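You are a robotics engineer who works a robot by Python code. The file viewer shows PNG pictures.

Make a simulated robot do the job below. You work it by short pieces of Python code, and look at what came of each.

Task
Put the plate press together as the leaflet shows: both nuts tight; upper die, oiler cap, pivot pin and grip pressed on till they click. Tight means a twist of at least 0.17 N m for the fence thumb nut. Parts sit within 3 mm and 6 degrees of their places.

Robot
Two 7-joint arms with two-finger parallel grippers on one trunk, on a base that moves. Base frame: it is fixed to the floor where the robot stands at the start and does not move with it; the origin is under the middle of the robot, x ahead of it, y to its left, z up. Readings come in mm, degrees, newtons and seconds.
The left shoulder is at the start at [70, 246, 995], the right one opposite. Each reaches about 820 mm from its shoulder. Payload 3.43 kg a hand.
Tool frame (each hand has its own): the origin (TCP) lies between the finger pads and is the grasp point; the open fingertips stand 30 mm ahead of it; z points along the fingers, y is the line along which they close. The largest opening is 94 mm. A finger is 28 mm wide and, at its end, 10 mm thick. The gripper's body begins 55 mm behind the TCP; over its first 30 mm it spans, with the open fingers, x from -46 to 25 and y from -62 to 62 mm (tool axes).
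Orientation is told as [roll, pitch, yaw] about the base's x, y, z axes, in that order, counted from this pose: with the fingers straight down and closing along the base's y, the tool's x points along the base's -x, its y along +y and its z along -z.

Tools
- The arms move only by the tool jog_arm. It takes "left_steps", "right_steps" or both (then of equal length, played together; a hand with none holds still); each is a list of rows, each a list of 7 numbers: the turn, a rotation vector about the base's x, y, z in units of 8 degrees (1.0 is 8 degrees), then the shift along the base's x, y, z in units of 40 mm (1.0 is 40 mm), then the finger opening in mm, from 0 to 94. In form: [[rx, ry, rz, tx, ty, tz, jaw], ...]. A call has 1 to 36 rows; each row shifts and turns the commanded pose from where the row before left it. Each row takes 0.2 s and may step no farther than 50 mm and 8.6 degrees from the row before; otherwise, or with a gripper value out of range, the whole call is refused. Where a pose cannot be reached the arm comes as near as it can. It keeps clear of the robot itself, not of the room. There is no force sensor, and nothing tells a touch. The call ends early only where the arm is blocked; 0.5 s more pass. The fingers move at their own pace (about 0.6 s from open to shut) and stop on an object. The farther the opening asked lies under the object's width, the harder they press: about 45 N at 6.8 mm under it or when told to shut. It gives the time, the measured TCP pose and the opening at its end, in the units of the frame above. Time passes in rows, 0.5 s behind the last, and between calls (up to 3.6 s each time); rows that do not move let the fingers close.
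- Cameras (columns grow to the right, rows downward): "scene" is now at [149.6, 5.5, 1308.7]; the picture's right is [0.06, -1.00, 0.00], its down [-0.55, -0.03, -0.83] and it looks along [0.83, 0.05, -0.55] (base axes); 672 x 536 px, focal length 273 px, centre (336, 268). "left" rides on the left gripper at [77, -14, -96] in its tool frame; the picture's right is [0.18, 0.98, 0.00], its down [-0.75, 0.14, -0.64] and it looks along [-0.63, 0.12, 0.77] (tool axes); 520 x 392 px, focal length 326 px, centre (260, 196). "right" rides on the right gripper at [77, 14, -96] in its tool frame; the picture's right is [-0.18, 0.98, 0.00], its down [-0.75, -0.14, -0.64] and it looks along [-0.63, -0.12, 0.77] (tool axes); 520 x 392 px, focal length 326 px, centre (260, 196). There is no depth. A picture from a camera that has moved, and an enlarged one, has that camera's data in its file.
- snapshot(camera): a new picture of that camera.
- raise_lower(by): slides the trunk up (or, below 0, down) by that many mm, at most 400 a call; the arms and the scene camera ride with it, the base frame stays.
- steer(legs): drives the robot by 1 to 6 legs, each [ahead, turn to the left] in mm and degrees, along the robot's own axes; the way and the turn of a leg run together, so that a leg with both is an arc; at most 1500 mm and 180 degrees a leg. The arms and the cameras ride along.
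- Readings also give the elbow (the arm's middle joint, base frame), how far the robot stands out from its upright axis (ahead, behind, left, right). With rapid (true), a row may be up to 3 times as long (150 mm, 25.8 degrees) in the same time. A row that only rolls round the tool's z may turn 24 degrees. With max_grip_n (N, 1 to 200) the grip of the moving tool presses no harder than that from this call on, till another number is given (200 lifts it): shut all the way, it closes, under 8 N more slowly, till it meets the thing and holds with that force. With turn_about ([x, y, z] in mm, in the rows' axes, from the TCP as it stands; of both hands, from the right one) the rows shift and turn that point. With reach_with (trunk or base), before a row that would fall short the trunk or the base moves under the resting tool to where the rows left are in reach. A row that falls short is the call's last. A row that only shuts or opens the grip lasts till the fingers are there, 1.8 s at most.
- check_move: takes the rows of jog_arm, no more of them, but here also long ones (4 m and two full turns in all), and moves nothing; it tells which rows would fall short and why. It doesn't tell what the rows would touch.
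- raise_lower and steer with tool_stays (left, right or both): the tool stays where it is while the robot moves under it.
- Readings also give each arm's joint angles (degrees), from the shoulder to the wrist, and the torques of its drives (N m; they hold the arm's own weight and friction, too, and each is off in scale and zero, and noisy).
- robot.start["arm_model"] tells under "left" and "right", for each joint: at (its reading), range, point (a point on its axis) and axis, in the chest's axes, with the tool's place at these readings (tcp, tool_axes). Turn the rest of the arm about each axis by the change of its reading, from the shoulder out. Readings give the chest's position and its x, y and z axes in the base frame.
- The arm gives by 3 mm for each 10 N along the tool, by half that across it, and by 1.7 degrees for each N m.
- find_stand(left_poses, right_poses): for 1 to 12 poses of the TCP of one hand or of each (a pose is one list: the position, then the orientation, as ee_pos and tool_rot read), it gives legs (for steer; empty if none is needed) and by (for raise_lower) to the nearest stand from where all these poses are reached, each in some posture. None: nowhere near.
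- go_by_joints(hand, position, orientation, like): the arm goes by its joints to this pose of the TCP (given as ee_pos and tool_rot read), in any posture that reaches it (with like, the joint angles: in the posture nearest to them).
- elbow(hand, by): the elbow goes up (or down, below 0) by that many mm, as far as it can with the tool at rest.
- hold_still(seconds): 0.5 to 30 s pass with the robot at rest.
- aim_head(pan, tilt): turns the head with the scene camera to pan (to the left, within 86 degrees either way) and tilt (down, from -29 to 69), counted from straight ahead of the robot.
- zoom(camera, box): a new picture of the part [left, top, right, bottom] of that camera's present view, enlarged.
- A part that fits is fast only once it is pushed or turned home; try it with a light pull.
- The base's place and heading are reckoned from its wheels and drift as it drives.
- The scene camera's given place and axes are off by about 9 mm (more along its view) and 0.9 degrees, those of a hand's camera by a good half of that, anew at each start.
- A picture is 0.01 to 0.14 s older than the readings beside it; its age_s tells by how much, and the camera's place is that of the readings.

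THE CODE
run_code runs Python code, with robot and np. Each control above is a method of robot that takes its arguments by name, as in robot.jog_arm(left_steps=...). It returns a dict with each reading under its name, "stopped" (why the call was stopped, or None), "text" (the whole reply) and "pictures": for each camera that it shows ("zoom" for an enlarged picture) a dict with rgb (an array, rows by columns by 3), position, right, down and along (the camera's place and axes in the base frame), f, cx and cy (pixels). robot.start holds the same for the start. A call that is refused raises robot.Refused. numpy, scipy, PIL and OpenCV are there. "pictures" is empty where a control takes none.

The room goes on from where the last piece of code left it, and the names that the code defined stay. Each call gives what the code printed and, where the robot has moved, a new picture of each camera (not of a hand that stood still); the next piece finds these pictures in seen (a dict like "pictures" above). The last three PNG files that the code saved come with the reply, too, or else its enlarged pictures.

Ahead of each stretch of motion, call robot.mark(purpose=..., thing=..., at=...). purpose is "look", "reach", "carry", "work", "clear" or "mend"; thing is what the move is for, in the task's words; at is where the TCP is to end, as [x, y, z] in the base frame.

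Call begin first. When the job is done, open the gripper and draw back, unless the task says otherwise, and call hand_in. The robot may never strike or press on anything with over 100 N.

Request:
begin()

```text
The code runs in /workdir/runs/start0.
time: 0.0
left_ee_pos: [412.7, 214.5, 995.2]
left_tool_rot: [-0.1, 0.0, 0.0]
left_grip_width: 94.1
left_joint angles: [169.6, 36.3, 29.8, 113.7, -9.1, -94.0, 66.3]
left_joint torques: [9.53, -3.95, 5.08, -6.33, -0.09, 0.09, -0.04]
left_elbow: [138.7, 407.2, 1229.9]
right_ee_pos: [384.6, -181.1, 981.1]
right_tool_rot: [0.1, 0.0, 0.1]
right_grip_width: 93.9
right_joint angles: [169.6, 36.1, 34.3, 120.2, -10.1, -90.3, 72.0]
right_joint torques: [7.87, -2.16, 4.87, -6.55, 0.05, -0.02, 0.01]
right_elbow: [138.0, -408.1, 1228.0]
trunk travel left (down, up): [-575.0, 265.0]
robot x, y, heading: [1.8, -0.9, 0.2]
stands out: [470.0, 272.0, 484.0, 480.0]
chest position: [-0.2, -0.8, 995.2]
chest axes: [[1.0, 0.0, -0.0001], [0.0, 1.0, 0.0], [0.0001, 0.0, 1.0]]
head pan, tilt: [3.2, 33.5]
at 0 s; pictures: scene, right, left
```

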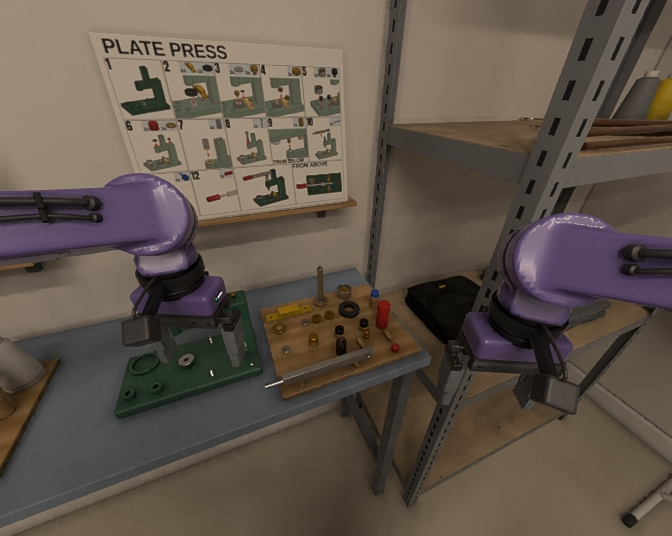

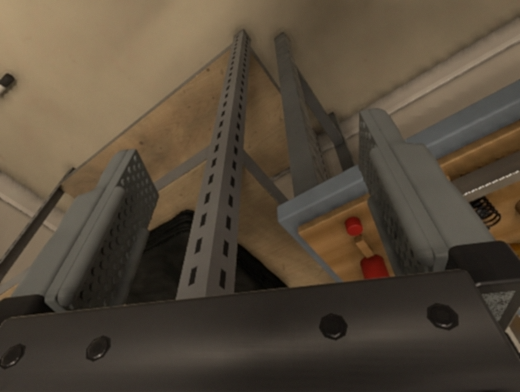

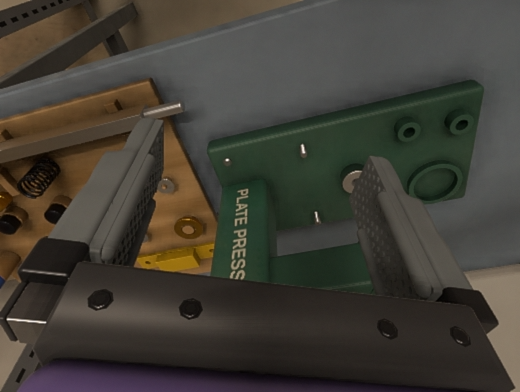

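```python
from PIL import Image
import json
def save(p,name):
    Image.fromarray(p['rgb']).save(name)
r=robot.zoom(camera='scene',box=[85,25,355,225]); print(r['text'])
p=r['pictures']['zoom']; print(p['rgb'].shape); save(p,'a.png')
r=robot.zoom(camera='scene',box=[250,255,430,405]); save(r['pictures']['zoom'],'b.png')
r=robot.zoom(camera='scene',box=[100,280,280,425]); save(r['pictures']['zoom'],'c.png')
print({k:v for k,v in robot.start.items() if k not in('pictures','text')})
```

```text
2.49 times; it has an f, cx and cy of its own
(536, 672, 3)
{'stopped': None, 'time': 0.0, 'left_ee_pos': [412.7, 214.5, 995.2], 'left_tool_rot': [-0.1, 0.0, 0.0], 'left_grip_width': 94.1, 'left_joint angles': [169.6, 36.3, 29.8, 113.7, -9.1, -94.0, 66.3], 'left_joint torques': [9.53, -3.95, 5.08, -6.33, -0.09, 0.09, -0.04], 'left_elbow': [138.7, 407.2, 1229.9], 'right_ee_pos': [384.6, -181.1, 981.1], 'right_tool_rot': [0.1, 0.0, 0.1], 'right_grip_width': 93.9, 'right_joint angles': [169.6, 36.1, 34.3, 120.2, -10.1, -90.3, 72.0], 'right_joint torques': [7.87, -2.16, 4.87, -6.55, 0.05, -0.02, 0.01], 'right_elbow': [138.0, -408.1, 1228.0], 'trunk travel left (down, up)': [-575.0, 265.0], 'robot x, y, heading': [1.8, -0.9, 0.2], 'stands out': [470.0, 272.0, 484.0, 480.0], 'chest position': [-0.2, -0.8, 995.2], 'chest axes': [[1.0, 0.0, -0.0001], [0.0, 1.0, 0.0], [0.0001, 0.0, 1.0]], 'head pan, tilt': [3.2, 33.5], 'arm_model': {'left': {'at': [169.6, 36.26, 29.77, 113.71, -9.14, -93.98, 66.27], 'range': [[-66.0, 170.0], [-23.0, 147.0], [-147.0, 147.0], [2.0, 144.0], [-164.0, 164.0], [-164.0, 164.0], [-172.0, 172.0]], 'point': [[69.9, 177.1, 0.1], [69.9, 246.3, 0.1], [82.5, 297.6, 69.0], [138.9, 405.6, 233.7], [236.3, 352.2, 235.6], [411.8, 214.7, 190.6], [411.8, 214.7, 135.6]], 'axis':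 [[0.0, -1.0, 0.0], [-0.9836, 0.0, 0.1804], [-0.1455, -0.5914, -0.7932], [0.3958, 0.7, -0.5945], [-0.7717, 0.6044, 0.1978], [-0.7929, -0.3485, 0.4999], [-0.0003, 0.0001, 1.0]], 'slides': [False, False, False, False, False, False, False], 'tcp': [411.9, 214.7, 0.6], 'tool_axes': [[-1.0, 0.0, -0.0003], [0.0, 1.0, -0.0001], [0.0003, -0.0001, -1.0]]}, 'right': {'at': [169.6, 36.14, 34.31, 120.17, -10.14, -90.32, 71.98], 'range': [[-66.0, 170.0], [-23.0, 147.0], [-147.0, 147.0], [2.0, 144.0], [-164.0, 164.0], [-164.0, 164.0], [-172.0, 172.0]], 'point': [[69.9, -177.1, 0.1], [69.9, -246.3, 0.1], [82.6, -297.5, 69.1], [138.0, -403.5, 235.3], [227.6, -338.0, 232.1], [382.5, -181.1, 176.3], [382.5, -181.1, 121.3]], 'axis': [[0.0, -1.0, 0.0], [0.9836, 0.0, -0.1804], [0.1457, -0.5897, 0.7943], [-0.4665, 0.6671, 0.5808], [0.681, 0.6899, -0.2454], [0.8243, -0.2664, -0.4995], [0.0008, 0.0001, -1.0]], 'slides': [False, False, False, False, False, False, False], 'tcp': [382.7, -181.1, -13.7], 'tool_axes': [[-1.0, -0.0017, -0.0008], [-0.0017, 1.0, 0.0001], [0.0008, 0.0001, -1.0]]}}}
at 0 s; pictures: a.png, b.png, c.png
```

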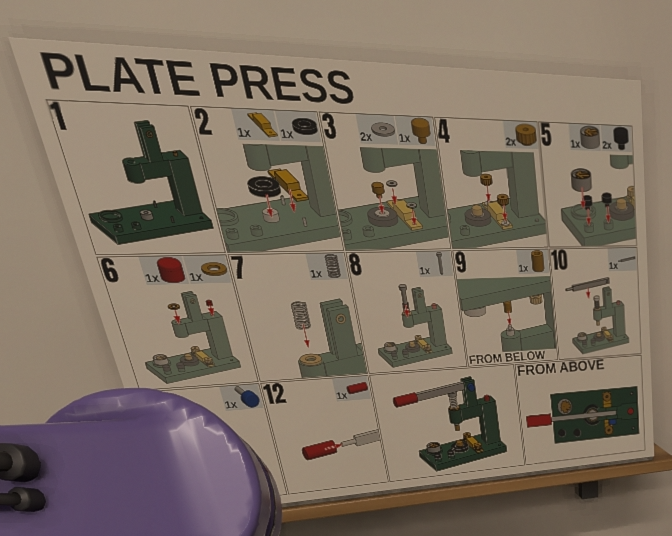

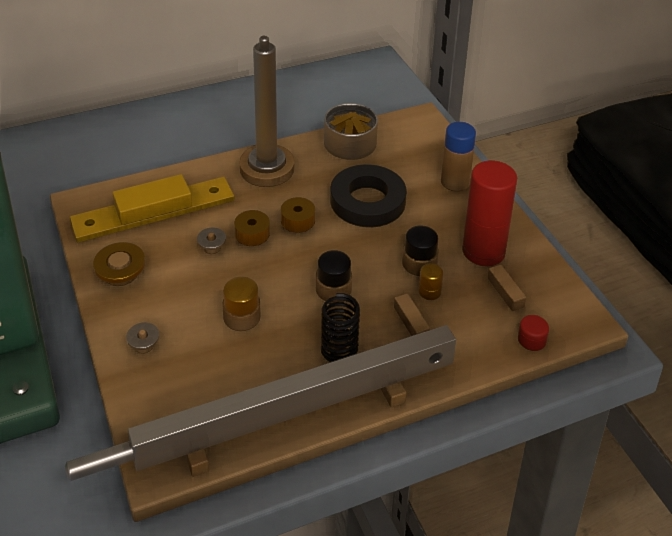

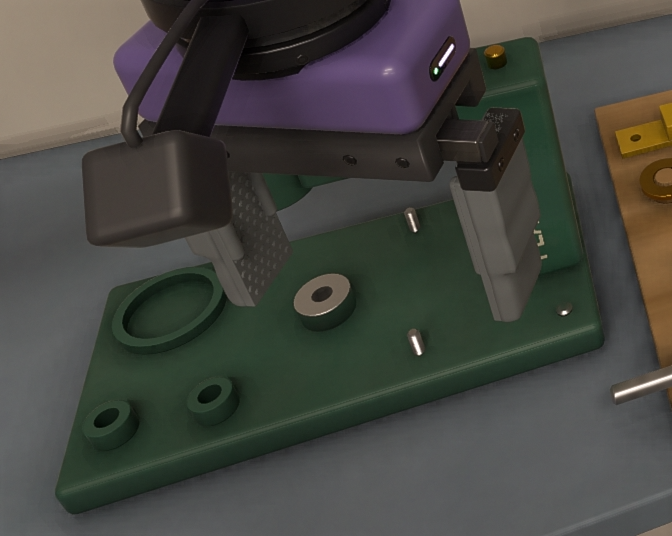

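```python
def Z(cam,box,name=None):
    r=robot.zoom(camera=cam,box=[int(b) for b in box]); p=r['pictures']['zoom']
    if name: save(p,name)
    return p
Z('scene',[100,55,222,130],'a.png')
Z('scene',[200,60,290,130],'b.png')
Z('scene',[255,62,345,132],'c.png')
```

```text
at 0 s; pictures: a.png, b.png, c.png
```

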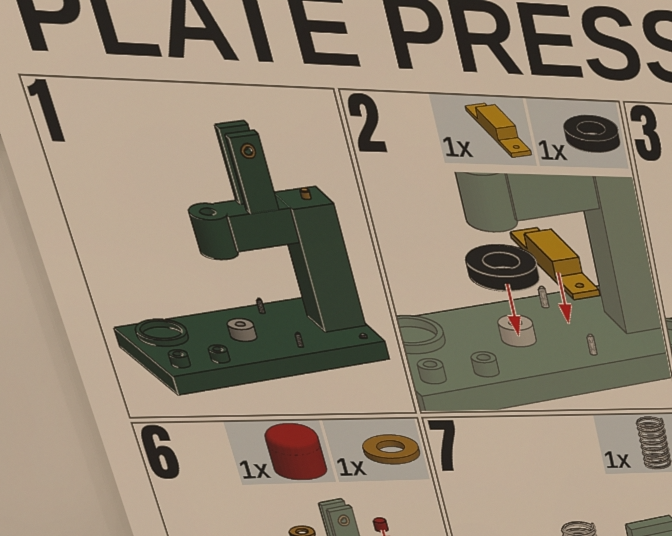

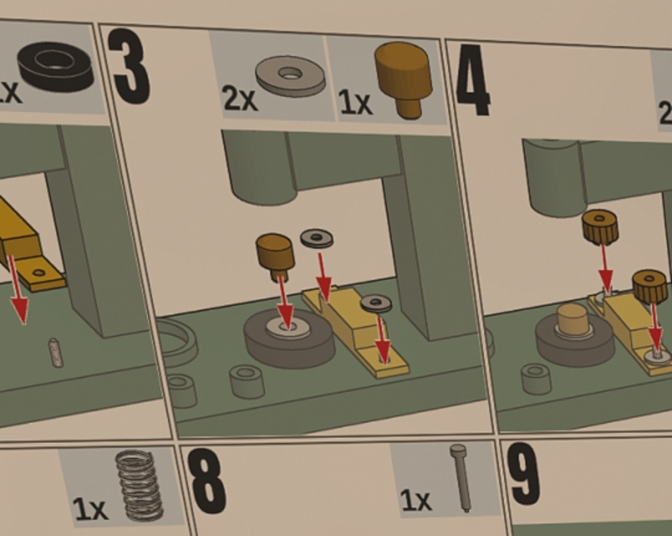

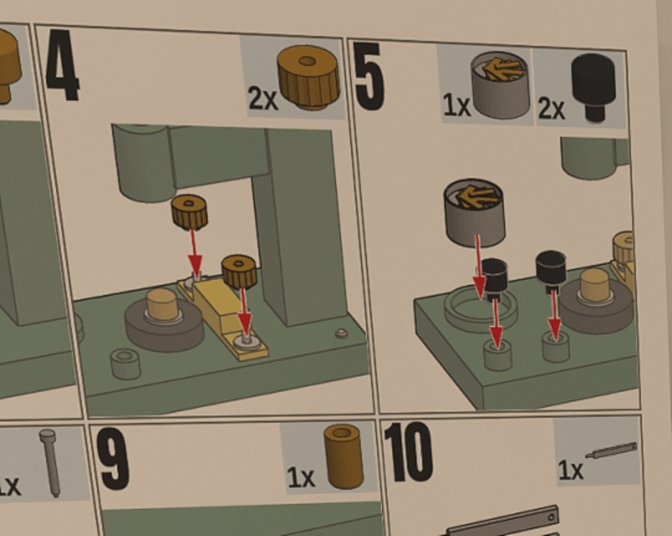

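```python
Z('scene',[122,115,232,185],'a.png')
Z('scene',[222,112,345,178],'b.png')
Z('scene',[235,160,350,220],'c.png')
```

```text
at 0 s; pictures: a.png, b.png, c.png
```

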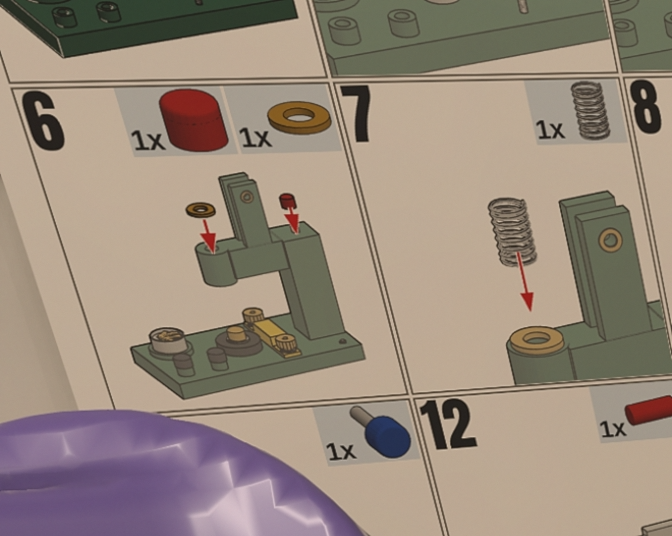

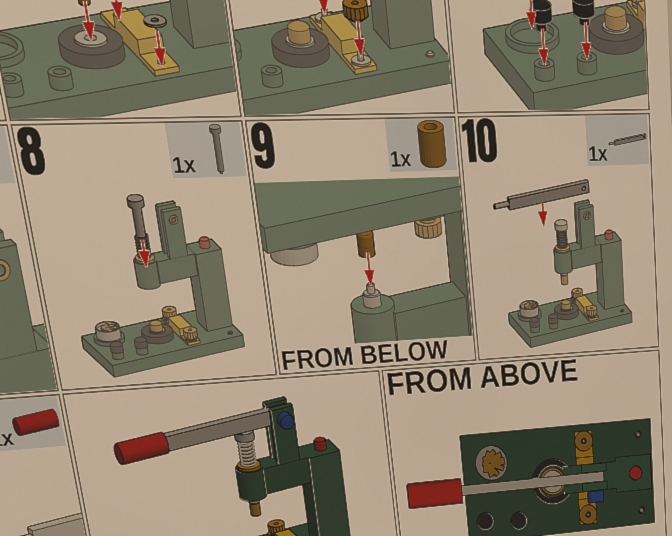

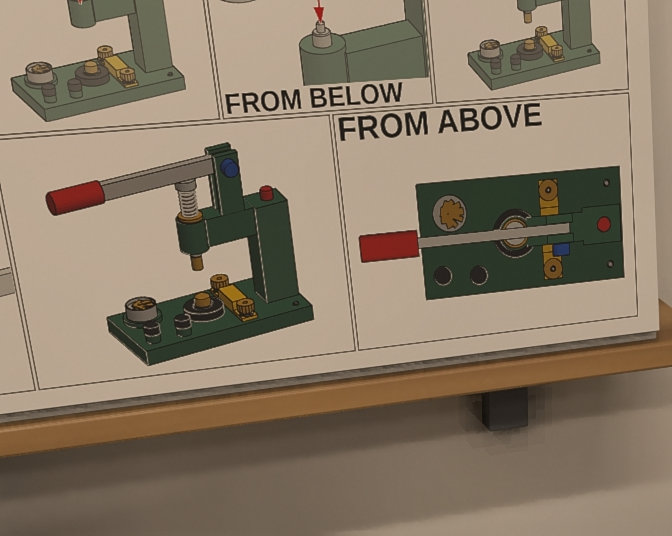

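```python
Z('scene',[255,260,367,349],'a.png')
Z('scene',[315,270,427,359],'b.png')
Z('scene',[258,315,370,404],'c.png')
```

```text
at 0 s; pictures: a.png, b.png, c.png
```

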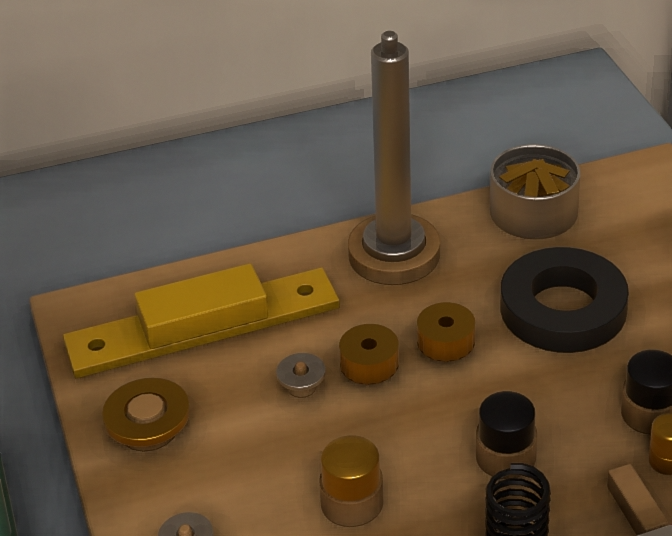

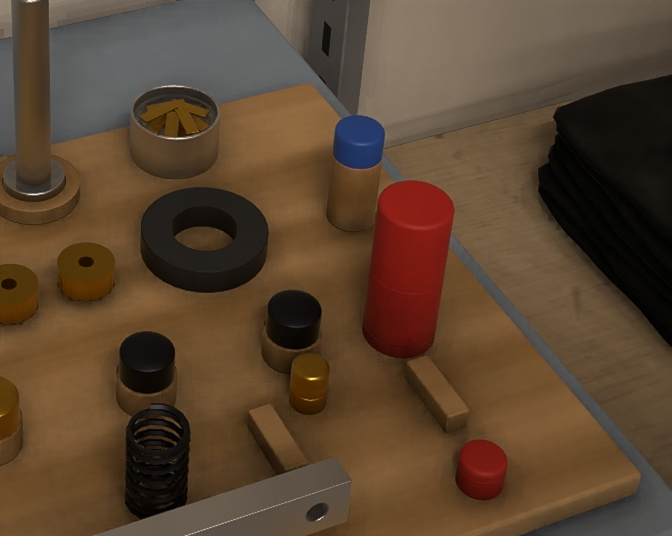

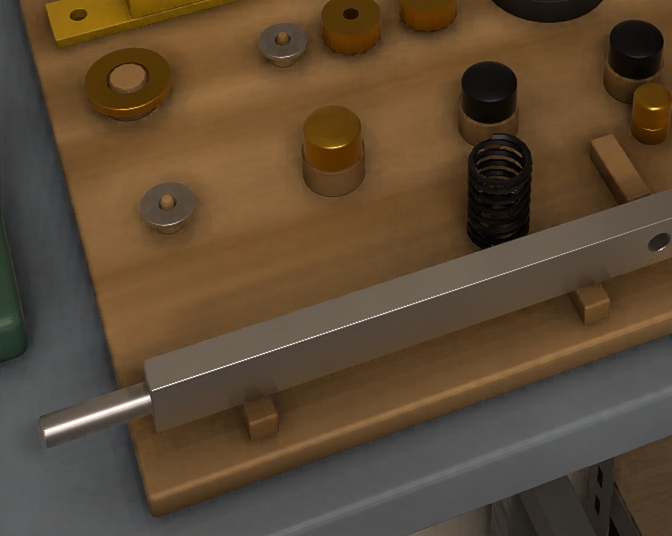

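```python
Z('left',[0,70,260,290],'a.png')
Z('left',[190,70,500,300],'b.png')
Z('right',[260,130,520,330],'c.png')
for c in ['scene','left','right']:
    p=robot.start['pictures'][c]; print(c,{k:v for k,v in p.items() if k!='rgb'})
```

```text
scene {'position': array([ 149.6,    5.5, 1308.7]), 'right': array([ 0.0553, -0.9985,  0.    ]), 'down': array([-0.5505, -0.0305, -0.8343]), 'along': array([ 0.833 ,  0.0461, -0.5513]), 'f': 273.2, 'cx': 336.0, 'cy': 268.0, 'age_s': 0.027}
left {'position': array([ 335.6,  200. , 1093. ]), 'right': array([-1.814e-01,  9.834e-01,  3.000e-04]), 'down': array([0.755 , 0.1391, 0.6408]), 'along': array([ 0.6301,  0.1164, -0.7677]), 'f': 325.9, 'cx': 260.0, 'cy': 196.0, 'age_s': 0.031}
right {'position': array([ 306.3, -165.7, 1077.7]), 'right': array([ 1.820e-01,  9.833e-01, -4.000e-04]), 'down': array([ 0.753 , -0.1391,  0.6431]), 'along': array([ 0.6323, -0.1173, -0.7658]), 'f': 325.9, 'cx': 260.0, 'cy': 196.0, 'age_s': 0.034}
at 0 s; pictures: a.png, b.png, c.png
```

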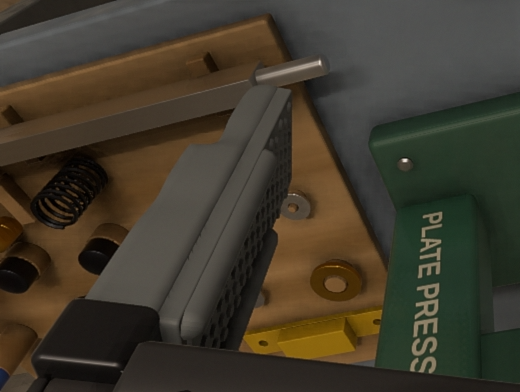

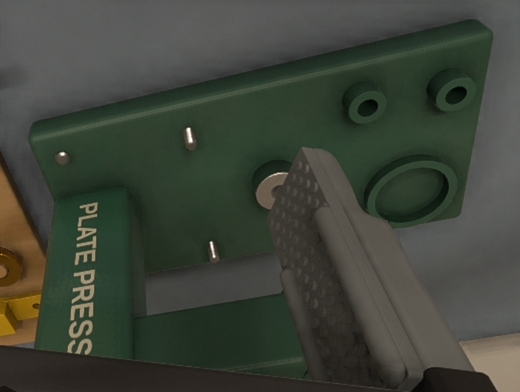

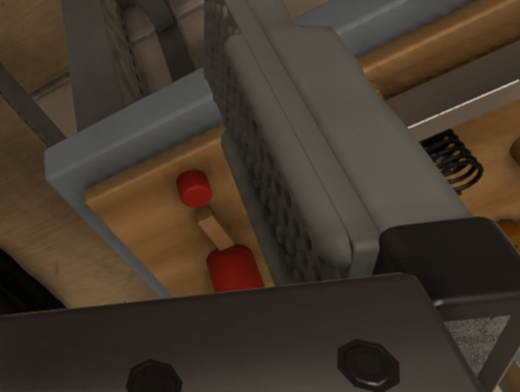

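```python
from scipy.spatial.transform import Rotation as Rot
from scipy.optimize import least_squares
import cv2
np.set_printoptions(precision=1,suppress=True,linewidth=160)
P={}
def Z(cam,box,name=None,key=None):
    r=robot.zoom(camera=cam,box=[int(b) for b in box]); p=r['pictures']['zoom']
    if name: save(p,name)
    if key: P[key]=p
    return p
def ray(p,u,v):
    d=np.array(p['along'])+(u-p['cx'])/p['f']*np.array(p['right'])+(v-p['cy'])/p['f']*np.array(p['down'])
    return np.array(p['position'],float),d/np.linalg.norm(d)
def proj(p,X):
    d=np.asarray(X,float)-p['position']
    z=d@p['along']
    return np.stack([p['cx']+p['f']*(d@p['right'])/z,p['cy']+p['f']*(d@p['down'])/z],-1)
def tri(*obs):
    A=np.zeros((3,3));b=np.zeros(3);rs=[]
    for p,u,v in obs:
        o,d=ray(p,u,v);M=np.eye(3)-np.outer(d,d);A+=M;b+=M@o;rs.append((o,d))
    X=np.linalg.solve(A,b)
    return X,[round(float(np.linalg.norm(np.cross(X-o,d))),1) for o,d in rs]
def onz(p,u,v,z):
    o,d=ray(p,u,v);return o+d*(z-o[2])/d[2]
Z('scene',[100,280,280,425],key='s0f');Z('scene',[258,315,370,404],key='s0l');Z('scene',[255,260,367,349],key='s0a');Z('scene',[315,270,427,359],key='s0b')
Z('left',[0,70,260,290],key='l0a');Z('left',[190,70,500,300],key='l0b');Z('right',[260,130,520,330],key='r0')
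for n,a,b in [('sock1',('s0f',107,417),('l0b',456,95)),('sock2',('s0f',209,394),('l0b',367,107)),('screw',('s0f',565,310),('l0b',63,157)),
  ('studF',('s0f',413,333),('l0b',191,146)),('studB',('s0f',409,211),('l0b',214,258)),('tang',('s0l',44,432),('l0a',325,64)),('bwash',('s0a',146,408),('l0a',336,285)),
  ('wash',('s0l',167,199),('l0a',293,209)),('fenceL',('s0a',96,345),('l0a',376,322)),('fenceR',('s0a',305,290),('l0a',263,343)),('cap',('s0b',482,458),('r0',194,195)),('traycorner',('s0b',638,475),('r0',87,200)),('spring',('s0b',158,428),('l0a',58,203))]:
    print(n,*tri((P[a[0]],*a[1:]),(P[b[0]],*b[1:])))
```

```text
sock1 [456.7 448.2 778.6] [6.3, 6.3]
sock2 [454.3 372.3 816.7] [7.4, 7.4]
screw [511.4 201.8 826.4] [4.8, 4.8]
studF [476.2 267.3 849.5] [5.5, 5.5]
studB [530.9 289.8 877.1] [2.2, 2.2]
tang [460.1 158.  828.2] [5.3, 5.3]
bwash [612.  167.9 829.4] [3.5, 3.5]
wash [557.2 140.4 824.7] [3.9, 3.9]
fenceL [643.5 196.2 830.7] [2.4, 2.4]
fenceR [694.  116.7 820.2] [2.6, 2.6]
cap [ 583.5 -108.5  817. ] [4.8, 4.8]
traycorner [ 585.4 -169.5  808.7] [4.7, 4.7]
spring [566.9  16.7 839.9] [1.3, 1.3]
at 0 s; pictures: 021_zoom.png, 022_zoom.png, 023_zoom.png
```

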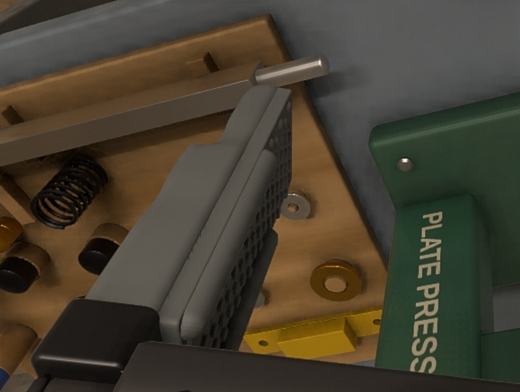

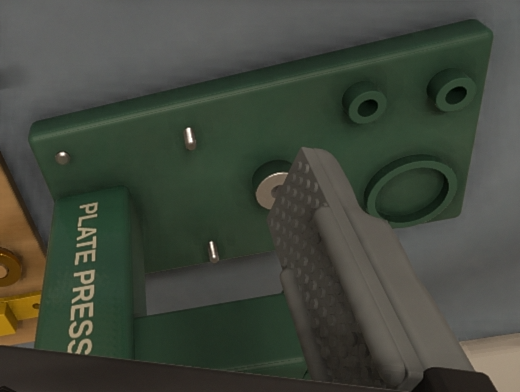

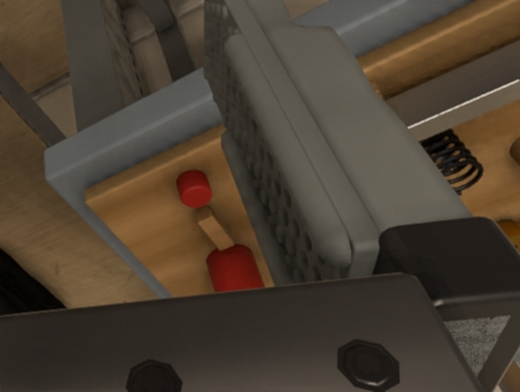

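```python
import time
S0=robot.start['pictures']['scene'];L0=robot.start['pictures']['left'];R0=robot.start['pictures']['right']
for n,u,v,z in [('bench front R',431,352,800),('bench front L',0,516,800),('bench back R',354,267,800),('bench backL',60,330,800),('post foot',410,505,0),('leg foot',378,493,0),('base FL',116,413,820),('base FR',261,368,820),('base BL',129,358,820),('tray FL',285,399,812),('tray FR',418,350,812),('tray BL',263,309,812),('tray BR',366,283,812)]:
    print(n,onz(S0,u,v,z))
print('post foot R',onz(R0,242,33,0),'leg',onz(R0,282,35,0))
for u,v in [(440,430),(490,290),(560,130),(620,10)]:
    print([onz(S0,u,v,z) for z in (500,800,1100,1400) ])
for n,u,v in [('FR',208,145),('FL',484,85),('BL',468,195)]: print(n,onz(L0,u,v,820))
Z('scene',[345,305,395,345],'a.png'); Z('scene',[380,60,672,536],'b.png')
```

```text
bench front R [ 579.7 -190.   800. ]
bench front L [252.7 490.  800. ]
bench back R [927.8 -12.7 800. ]
bench backL [597.6 725.2 800. ]
post foot [ 529.8 -251.9    0. ]
leg foot [ 559.8 -134.5    0. ]
base FL [393.6 415.5 820. ]
base FR [501.2 181.8 820. ]
base BL [510.3 474.4 820. ]
tray FL [441.3 119.3 812. ]
tray FR [ 573.6 -157.3  812. ]
tray BL [689.7 231.9 812. ]
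tray BR [822.4 -48.8 812. ]
post foot R [ 549.7 -266.8    0. ] leg [ 577.4 -148.     0. ]
[array([ 557.5, -266.7,  500. ]), array([ 406.2, -165.7,  800. ]), array([ 254.9,  -64.7, 1100. ]), array([ 103.5,   36.2, 1400. ])]
[array([1221.6, -673.4,  500. ]), array([ 823.9, -421.5,  800. ]), array([ 426.2, -169.7, 1100. ]), array([  28.6,   82.1, 1400. ])]
[array([ 7350.3, -4709.3,   500. ]), array([ 4679.1, -2960.2,   800. ]), array([ 2007.9, -1211.2,  1100. ]), array([-663.3,  537.8, 1400. ])]
[array([-4671.4,  3297.5,   500. ]), array([-2883. ,  2076.3,   800. ]), array([-1094.5,   855.1,  1100. ]), array([ 693.9, -366.2, 1400. ])]
FR [505.7 180.4 820. ]
FL [404.4 406.3 820. ]
BL [517.3 463.8 820. ]
at 0 s; pictures: a.png, b.png
```

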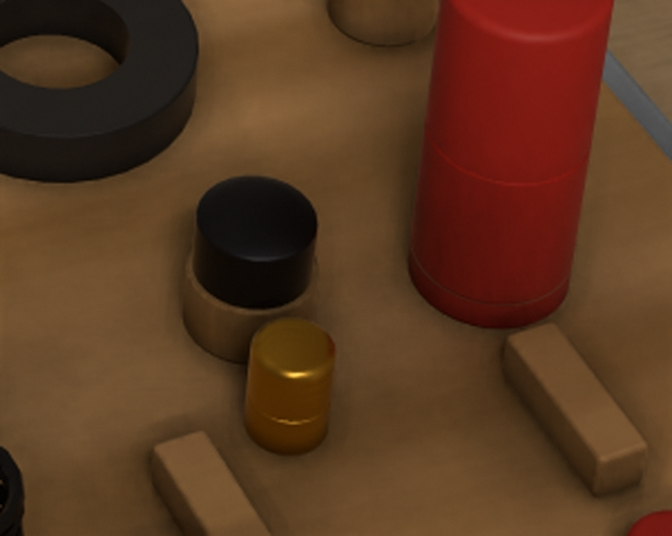

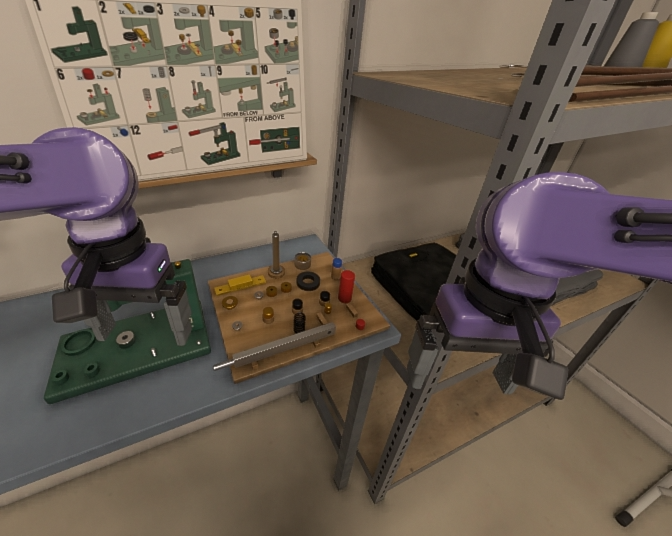

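```python
r=robot.check_move(right_steps=[[0,0,0,4,4,0,94],[0,0,0,0,0,-2,94]]); print(r)
r=robot.check_move(right_steps=[[0,0,0,14,4,0,94]]); print(r)
AM=robot.start['arm_model']
def fk(hand,q,full=False):
    m=AM[hand];R=np.eye(3);t=np.zeros(3);pts=[];axs=[]
    for i in range(7):
        a=np.array(m['axis'][i]);a=a/np.linalg.norm(a);p=np.array(m['point'][i])
        pts.append(R@p+t);axs.append(R@a)
        Ri=Rot.from_rotvec(a*np.radians(q[i]-m['at'][i])).as_matrix()
        t=R@(p-Ri@p)+t;R=R@Ri
    T=R@np.array(m['tcp'])+t;RT=R@np.array(m['tool_axes']).T
    return (T,RT,np.array(pts),np.array(axs)) if full else (T,RT)
T,RT,pts,axs=fk('right',AM['right']['at'],True)
print(np.linalg.norm(pts[3]-pts[1]),np.linalg.norm(pts[5]-pts[3]),np.linalg.norm(T-pts[5]))
print(fk('right',[0,0,0,0,0,0,0],True))
Z('scene',[105,165,255,380],'a.png');Z('scene',[435,200,640,425],'b.png')
```

```text
{'stopped': None, 'text': 'every row is in reach', 'every row is in reach': '', 'pictures': {}}
{'stopped': None, 'text': 'right hand would fall short: row 1 (row 1: the arm is stretched; short by 297.0 mm and 0.0 degrees; no clear posture reaches the last pose from here; it does with the base 450.0 mm ahead and 0.0 to the left; with reach_with the robot looks for a place from which the rows are in reach)', 'right hand would fall short': 'row 1 (row 1: the arm is stretched; short by 297.0 mm and 0.0 degrees; no clear posture reaches the last pose from here; it does with the base 450.0 mm ahead and 0.0 to the left; with reach_with the robot looks for a place from which the rows are in reach)', 'pictures': {}}
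290.97850436071735 335.74247571613574 190.00010526312875
(array([  70.1, -246.2, -813.8]), array([[-1.,  0.,  0.],
       [ 0.,  1.,  0.],
       [-0.,  0., -1.]]), array([[  69.9, -177.1,    0.1],
       [  69.9, -246.3,    0.1],
       [  69.9, -246.3,  -86.8],
       [  40.2, -246.3, -289.4],
       [  69.9, -246.2, -396.4],
       [  70. , -246.2, -623.8],
       [  70. , -246.2, -678.8]]), array([[ 0. , -1. ,  0. ],
       [-1. ,  0. , -0. ],
       [ 0. ,  0. , -1. ],
       [-0. ,  1. ,  0. ],
       [ 0. ,  0. , -1. ],
       [ 0. , -0.9, -0.5],
       [ 0. ,  0. , -1. ]]))
at 0 s; pictures: scene, a.png, b.png
```

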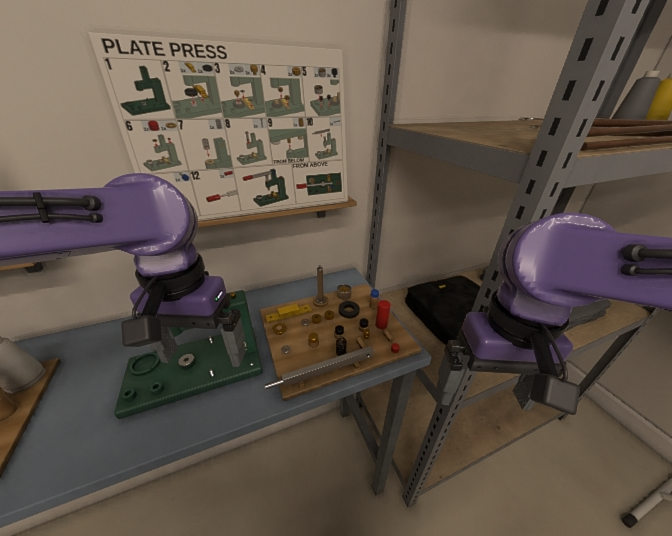

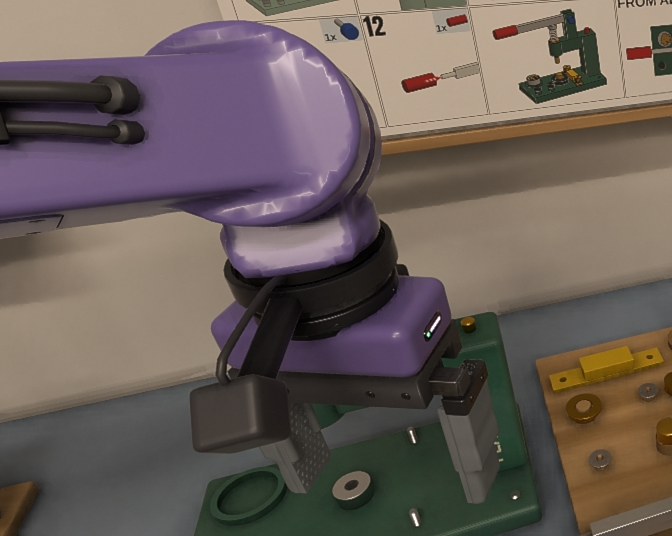

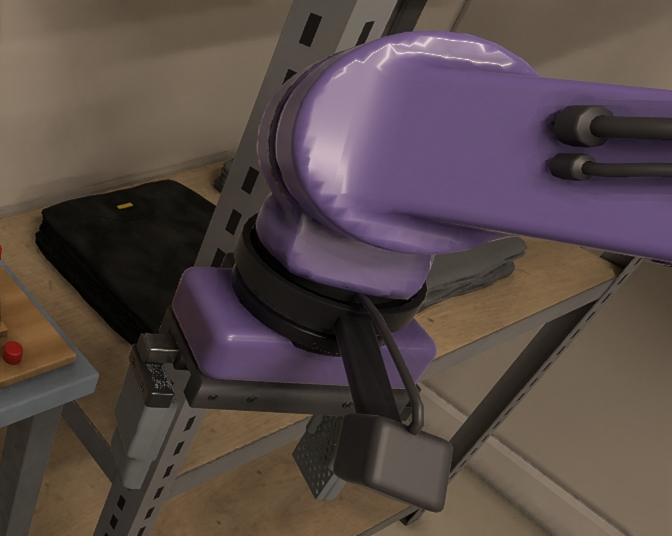

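```python
TH=np.radians(25.3)
RB=Rot.from_rotvec([0,0,TH]).as_matrix()
def toB(X): return np.asarray(X)@RB
def frB(X): return np.asarray(X)@RB.T
def onplane(p,u,v,n,c):
    o,d=ray(p,u,v);return o+d*(c-o@n)/(d@n)
nB=RB[:,0]
p=P['s0f']
for n,u,v,z in [('FL',62,490,820),('FR',603,330,820),('BL',110,288,820),('studF foot',419,352,820),('studB foot',414,229,820),('boss',322,293,834),('ring',170,306,826),('s1',107,417,832),('s2',209,394,832),('col FR foot',580,260,820)]:
    print(n,toB(onz(p,u,v,z)))
for n,u,v,X in [('oiler top',495,50,598),('oiler foot',496,61,598),('col top FR',548,82,578),('col top BR',540,37,618),('guide bottom',280,210,583),('beam bottom',330,183,585)]:
    print(n,toB(onplane(p,u,v,nB,X)))
p=P['l0b']
for n,u,v,z in [('FL',492,32,820),('FR',32,137,820),('studF foot',191,130,820),('studB foot',212,244,820),('col FR',57,195,820),('col FL',127,187,820),('col BL',145,250,820)]:
    print(n,toB(onz(p,u,v,z)))
for n,u,v,X in [('beam bottom back',200,306,613),('beam bottom front',200,335,585)]:
    print(n,toB(onplane(p,u,v,nB,X)))
print('ledge',toB(onplane(S0,357,203,nB,790)))
def rect(box,X=835,s=4):
    p=Z('scene',box)
    c=[toB(onplane(S0,u,v,nB,X)) for u,v in [(box[0],box[1]),(box[2],box[1]),(box[0],box[3]),(box[2],box[3])]];c=np.array(c)
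    ys=np.arange(c[:,1].max(),c[:,1].min(),-1/s);zs=np.arange(c[:,2].max(),c[:,2].min(),-1/s)
    Y,Zz=np.meshgrid(ys,zs);uv=proj(p,frB(np.stack([Y*0+X,Y,Zz],-1))).astype(np.float32)
    return cv2.remap(p['rgb'],uv[...,0],uv[...,1],cv2.INTER_CUBIC)
Image.fromarray(rect([105,58,175,120],s=5)).save('a.png');Image.fromarray(rect([236,162,298,212],s=5)).save('b.png');Image.fromarray(rect([290,160,348,206],s=5)).save('c.png')
```

```text
FL [534.4 207.9 820. ]
FR [526.7 -51.7 820. ]
BL [664.4 211.1 820. ]
studF foot [550.6  44.6 820. ]
studB foot [644.9  45.1 820. ]
boss [600.1  91.5 834. ]
ring [630.7 173.6 826. ]
s1 [560.  189.4 832. ]
s2 [555.  143.2 832. ]
col FR foot [581.5 -47.1 820. ]
oiler top [598.  -30.1 974.6]
oiler foot [598.  -29.2 967.4]
col top FR [578.  -52.4 961.2]
col top BR [618.  -53.1 961.9]
guide bottom [583.   87.3 917.2]
beam bottom [585.   62.1 924.8]
FL [541.1 194.3 820. ]
FR [539.7 -53.9 820. ]
studF foot [558.7  36.3 820. ]
studB foot [651.   34.6 820. ]
col FR [583.9 -53.7 820. ]
col FL [589.1  -9.4 820. ]
col BL [644.8 -10.7 820. ]
beam bottom back [613.   22.8 903.8]
beam bottom front [585.   22.7 943.5]
ledge [ 790.  -386.9 1042.7]
at 0 s; pictures: a.png, b.png, c.png
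```

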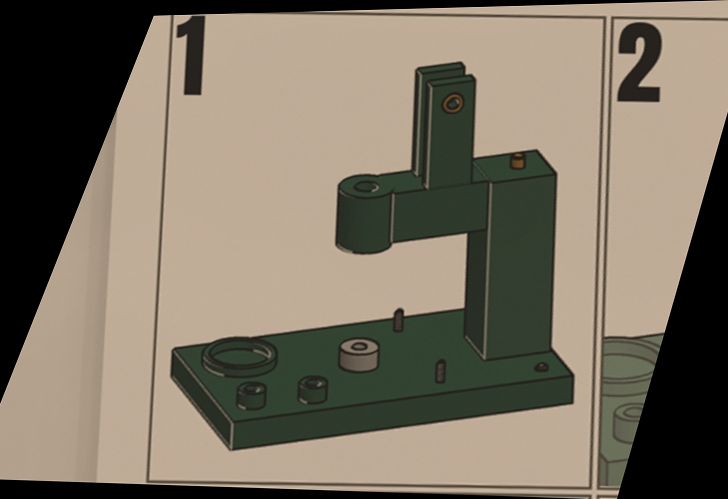

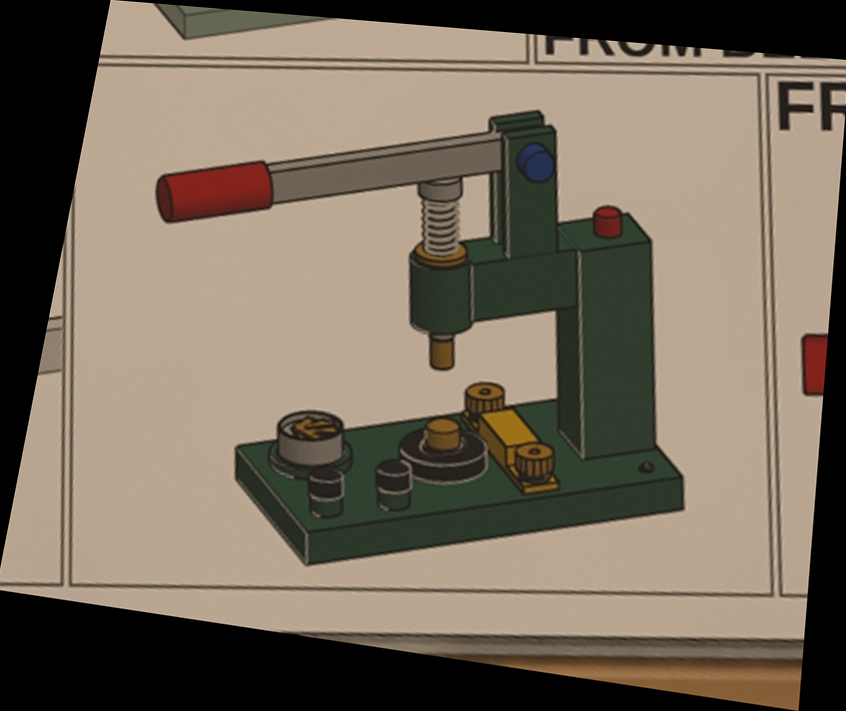

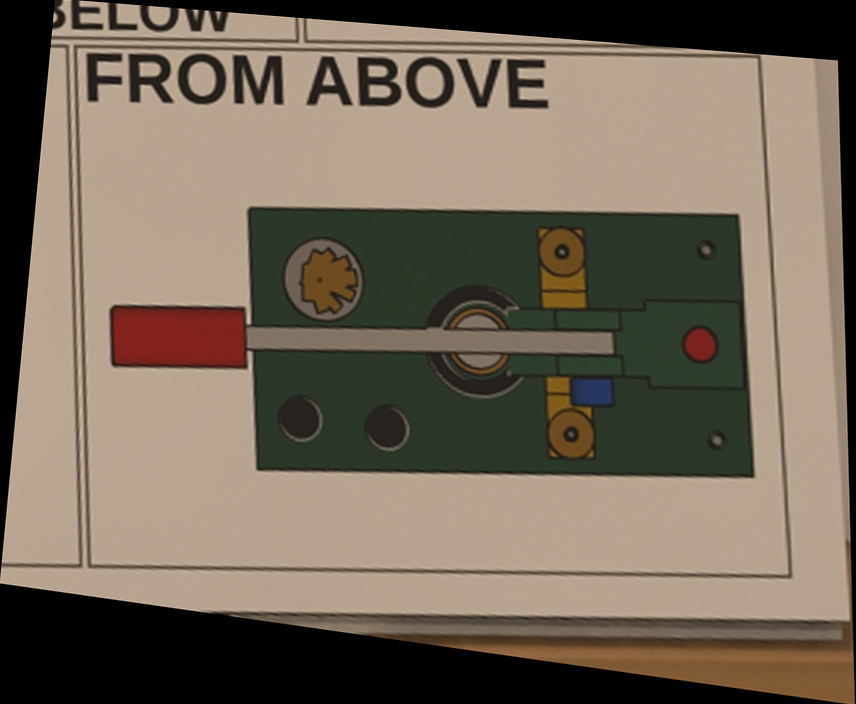

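```python
robot.mark(purpose='look',thing='the room left of the bench',at=[413,214,995])
r=robot.aim_head(pan=55,tilt=38); print(r['text'])
```

```text
time: 1.6
left_ee_pos: [412.7, 214.5, 995.2]
left_tool_rot: [-0.1, 0.0, 0.0]
left_grip_width: 94.1
left_joint angles: [169.6, 36.3, 29.8, 113.7, -9.1, -94.0, 66.3]
left_joint torques: [9.8, -3.95, 5.19, -6.38, -0.07, 0.03, -0.05]
left_elbow: [138.7, 407.2, 1229.9]
right_ee_pos: [384.5, -181.1, 981.1]
right_tool_rot: [0.1, 0.0, 0.1]
right_grip_width: 93.9
right_joint angles: [169.6, 36.1, 34.3, 120.2, -10.1, -90.3, 72.0]
right_joint torques: [8.11, -2.28, 4.71, -6.34, 0.12, -0.03, -0.03]
right_elbow: [138.0, -408.1, 1228.0]
trunk travel left (down, up): [-575.0, 265.0]
robot x, y, heading: [1.8, -0.9, 0.2]
stands out: [470.0, 272.0, 484.0, 480.0]
chest position: [-0.2, -0.8, 995.2]
chest axes: [[1.0, 0.0, -0.0001], [0.0, 1.0, 0.0], [0.0001, 0.0, 1.0]]
head pan, tilt: [55.0, 37.9]
at 2 s; pictures: scene
```

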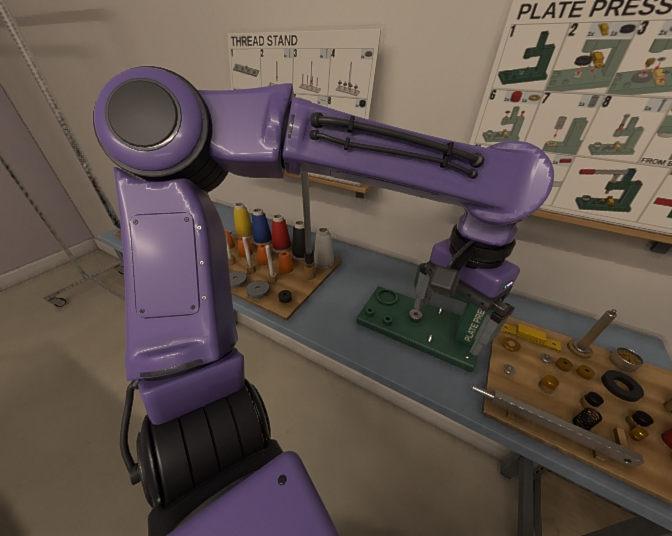

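```python
S1=seen['scene'];P['S1']=S1;P['S0']=S0;P['L0']=L0;P['R0']=R0
print({k:v for k,v in S1.items() if k!='rgb'})
for n,u,v,z in [('kit FR',287,318,812),('kit BR',340,262,812),('mast foot',310,272,812),('cone',323,266,812),('press FL',358,318,820),('press FR',473,363,820),('bench back',400,268,800),('bench back2',600,330,800),('bench front',330,345,800),('tray FL',484,411,812),('tray BL',505,315,812)]:
    print(n,toB(onz(S1,u,v,z)))
Z('scene',[220,90,400,330],'a.png');Z('scene',[350,270,520,385],'b.png',key='s1f');Z('scene',[470,300,672,480],'c.png',key='s1t')
```

```text
{'position': array([ 105.5,   79. , 1301. ]), 'right': array([ 0.8, -0.6, -0. ]), 'down': array([-0.4, -0.5, -0.8]), 'along': array([ 0.5,  0.6, -0.6]), 'f': 273.2, 'cx': 336.0, 'cy': 268.0, 'age_s': 0.031}
kit FR [450.4 342.4 812. ]
kit BR [705.5 341.  812. ]
mast foot [621.2 392.3 812. ]
cone [663.5 374.9 812. ]
press FL [526.6 194.2 820. ]
press FR [533.7 -55.3 820. ]
bench back [782.  178.7 800. ]
bench back2 [ 787.  -300.6  800. ]
bench front [442.6 220.2 800. ]
tray FL [449.8 -87.6 812. ]
tray BL [ 715.2 -103.5  812. ]
at 2 s; pictures: a.png, b.png, c.png
```

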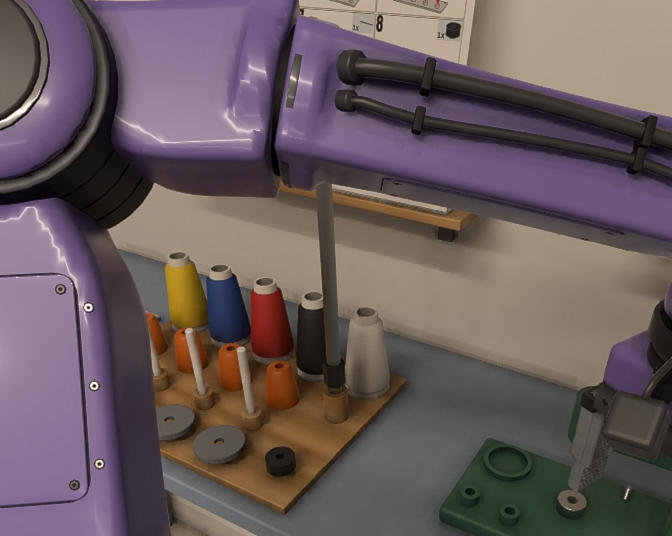

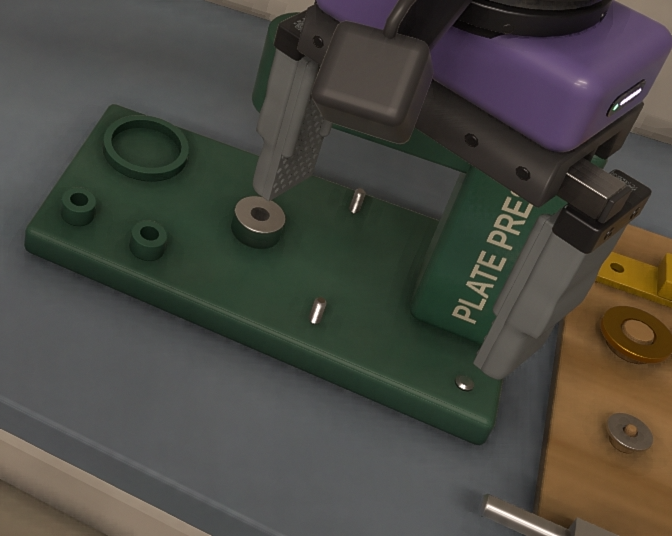

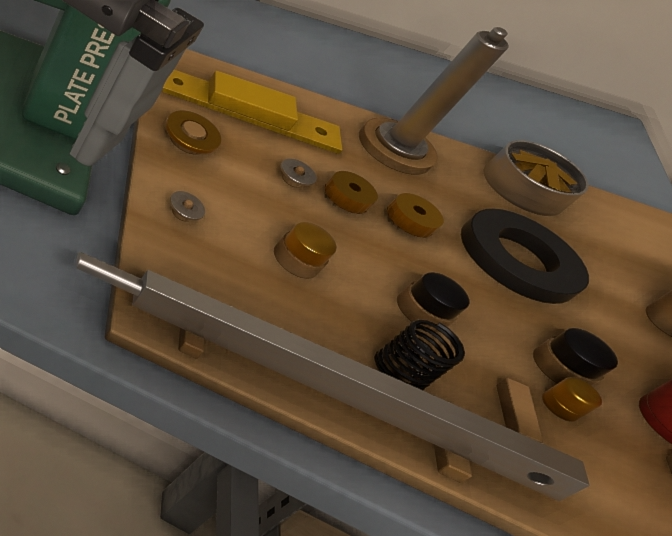

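```python
robot.mark(purpose='reach',thing='working stand in front of the plate press',at=[413,214,1165])
r=robot.raise_lower(by=170); print(r['text'])
S2=robot.snapshot(camera='scene')['pictures']['scene'];P['S2']=S2
Z('scene',[230,190,400,400],'a.png',key='s2m')
```

```text
time: 4.2
left_ee_pos: [412.8, 216.9, 1164.9]
left_tool_rot: [-0.1, 0.0, 0.0]
left_grip_width: 94.1
left_joint angles: [169.6, 36.4, 29.6, 113.8, -9.3, -93.9, 66.2]
left_joint torques: [10.2, -4.39, 5.53, -6.67, 0.0, 0.01, -0.05]
left_elbow: [140.1, 406.9, 1396.5]
right_ee_pos: [382.2, -180.0, 1150.1]
right_tool_rot: [0.1, 0.0, 0.1]
right_grip_width: 93.9
right_joint angles: [169.6, 36.1, 34.2, 120.2, -10.2, -90.2, 71.9]
right_joint torques: [8.51, -1.9, 5.25, -6.54, 0.17, -0.1, 0.01]
right_elbow: [136.9, -405.3, 1399.2]
trunk travel left (down, up): [-745.0, 95.0]
robot x, y, heading: [1.8, -0.9, 0.2]
stands out: [470.0, 272.0, 484.0, 480.0]
chest position: [0.2, 0.5, 1164.9]
chest axes: [[1.0, 0.0, -0.0003], [0.0, 1.0, -0.0001], [0.0003, 0.0001, 1.0]]
head pan, tilt: [55.0, 37.9]
at 4 s; pictures: scene, right, left, a.png
```

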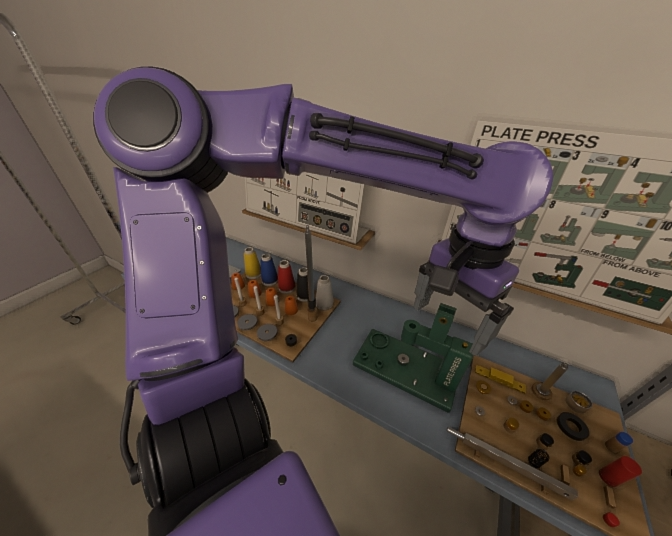

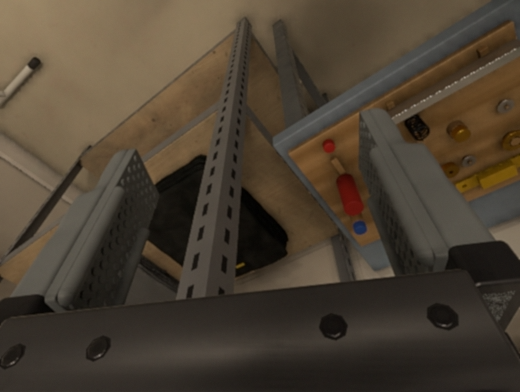

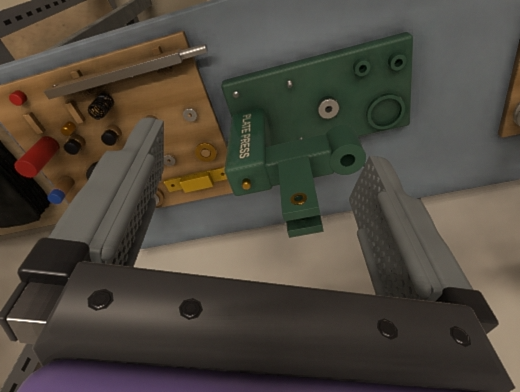

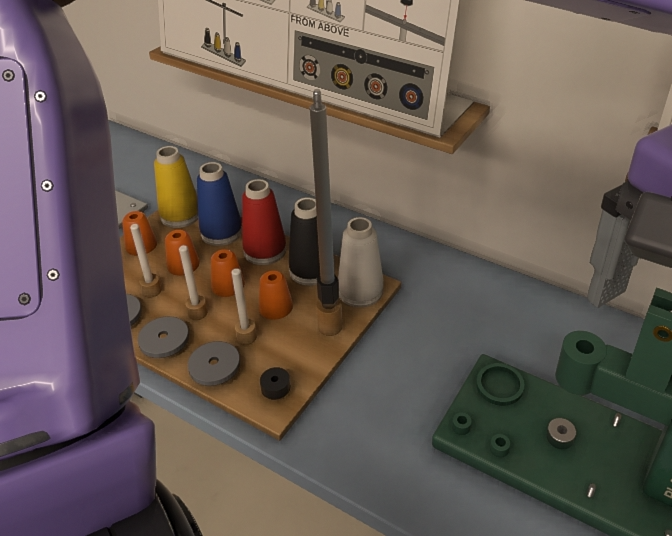

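```python
np.set_printoptions(precision=2,suppress=True,linewidth=170)
for c in seen: P[c[0].upper()+'2']=seen[c]; print(c,seen[c]['position'],np.round(seen[c]['right']*100,2),np.round(seen[c]['along']*100,2))
print('mast foot',toB(onz(P['s2m'],329,326,812)),'top',toB(onplane(P['s2m'],317,93,nB,621)))
Z('scene',[350,295,482,412],'a.png',key='s2f');Z('scene',[440,350,660,530],key='s2t');Z('scene',[465,350,600,450],key='s2t1');Z('scene',[520,400,650,530],key='s2t2')
Z('left',[215,25,425,245],'b.png',key='l2f');Z('left',[0,25,235,215],'c.png',key='l2t');Z('left',[220,70,340,240],key='l2f1');Z('left',[305,30,425,180],key='l2f2');Z('left',[140,90,235,205],key='l2t1');Z('left',[0,70,135,210],key='l2t2')
Z('right',[270,100,400,260],key='r2a');Z('right',[390,60,520,210],key='r2b')
```

```text
scene [ 105.8   79.1 1470.9] [ 81.9  -57.38  -0.02] [ 45.25  64.59 -61.49]
right [ 306.  -166.1 1247.3] [18.16 98.34 -0.2 ] [ 63.13 -11.82 -76.65]
left [ 336.1  202.1 1261.4] [-18.3   98.31  -0.03] [ 63.11  11.71 -76.67]
mast foot [602.82 383.1  812.  ] top [ 621.    388.89 1130.61]
at 4 s; pictures: a.png, b.png, c.png
```

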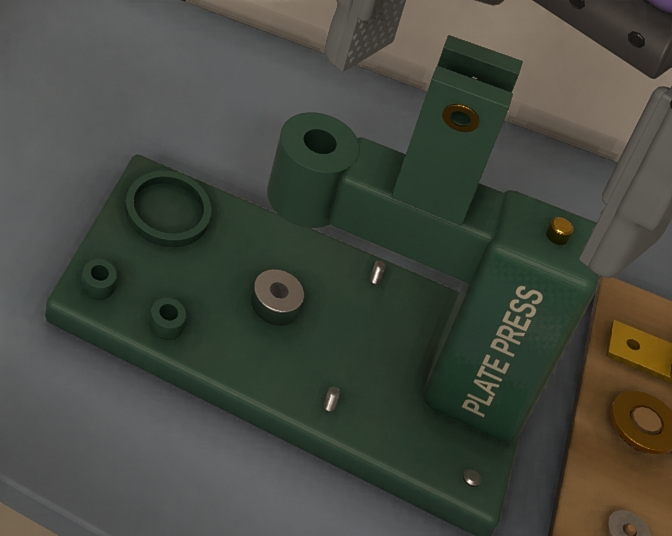

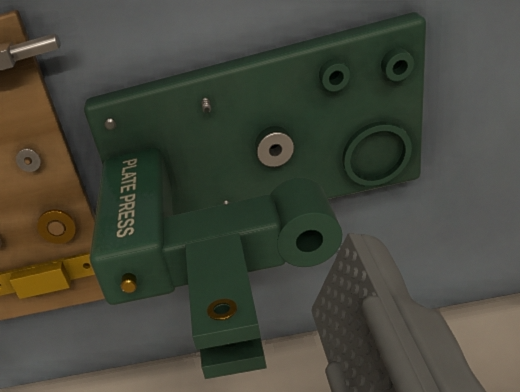

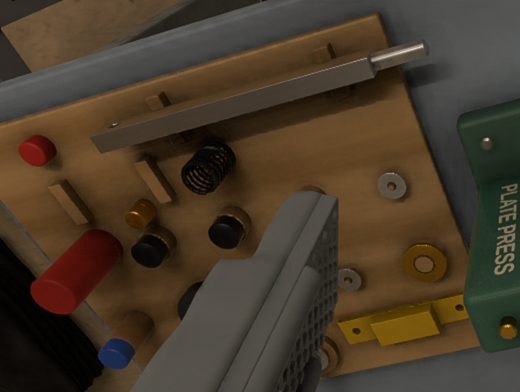

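```python
def g(p): return cv2.cvtColor(p['rgb'],cv2.COLOR_RGB2GRAY).astype(np.float32)
def shift(a,b,box):
    l,t,r_,b_=box;W=np.eye(2,3,dtype=np.float32)
    cc,W=cv2.findTransformECC(g(a)[t:b_,l:r_],g(b)[t:b_,l:r_],W,cv2.MOTION_TRANSLATION,(3,100,1e-5),None,3);return W[:,2],cc
print(shift(S1,S2,(455,235,505,290)),shift(S1,S2,(110,80,190,150)),shift(S1,S2,(340,115,470,165)))
for i in range(3):
    r=robot.snapshot(camera='left'); print(r['pictures']['left']['position'],r['text'])
def mastchk(): pass
print(toB([0,0,0]), frB([160,150,0]))
```

```text
(array([-0.85,  0.34], dtype=float32), 0.9914197037161236) (array([0.5 , 0.36], dtype=float32), 0.7702188252235412) (array([-0.68,  0.37], dtype=float32), 0.9892921367689539)
[ 336.1  202.1 1261.4] taken
[ 336.1  202.1 1261.4] taken
[ 336.1  202.1 1261.4] taken
[0. 0. 0.] [ 80.55 203.99   0.  ]
at 4 s; pictures: none, as the robot has not moved
```

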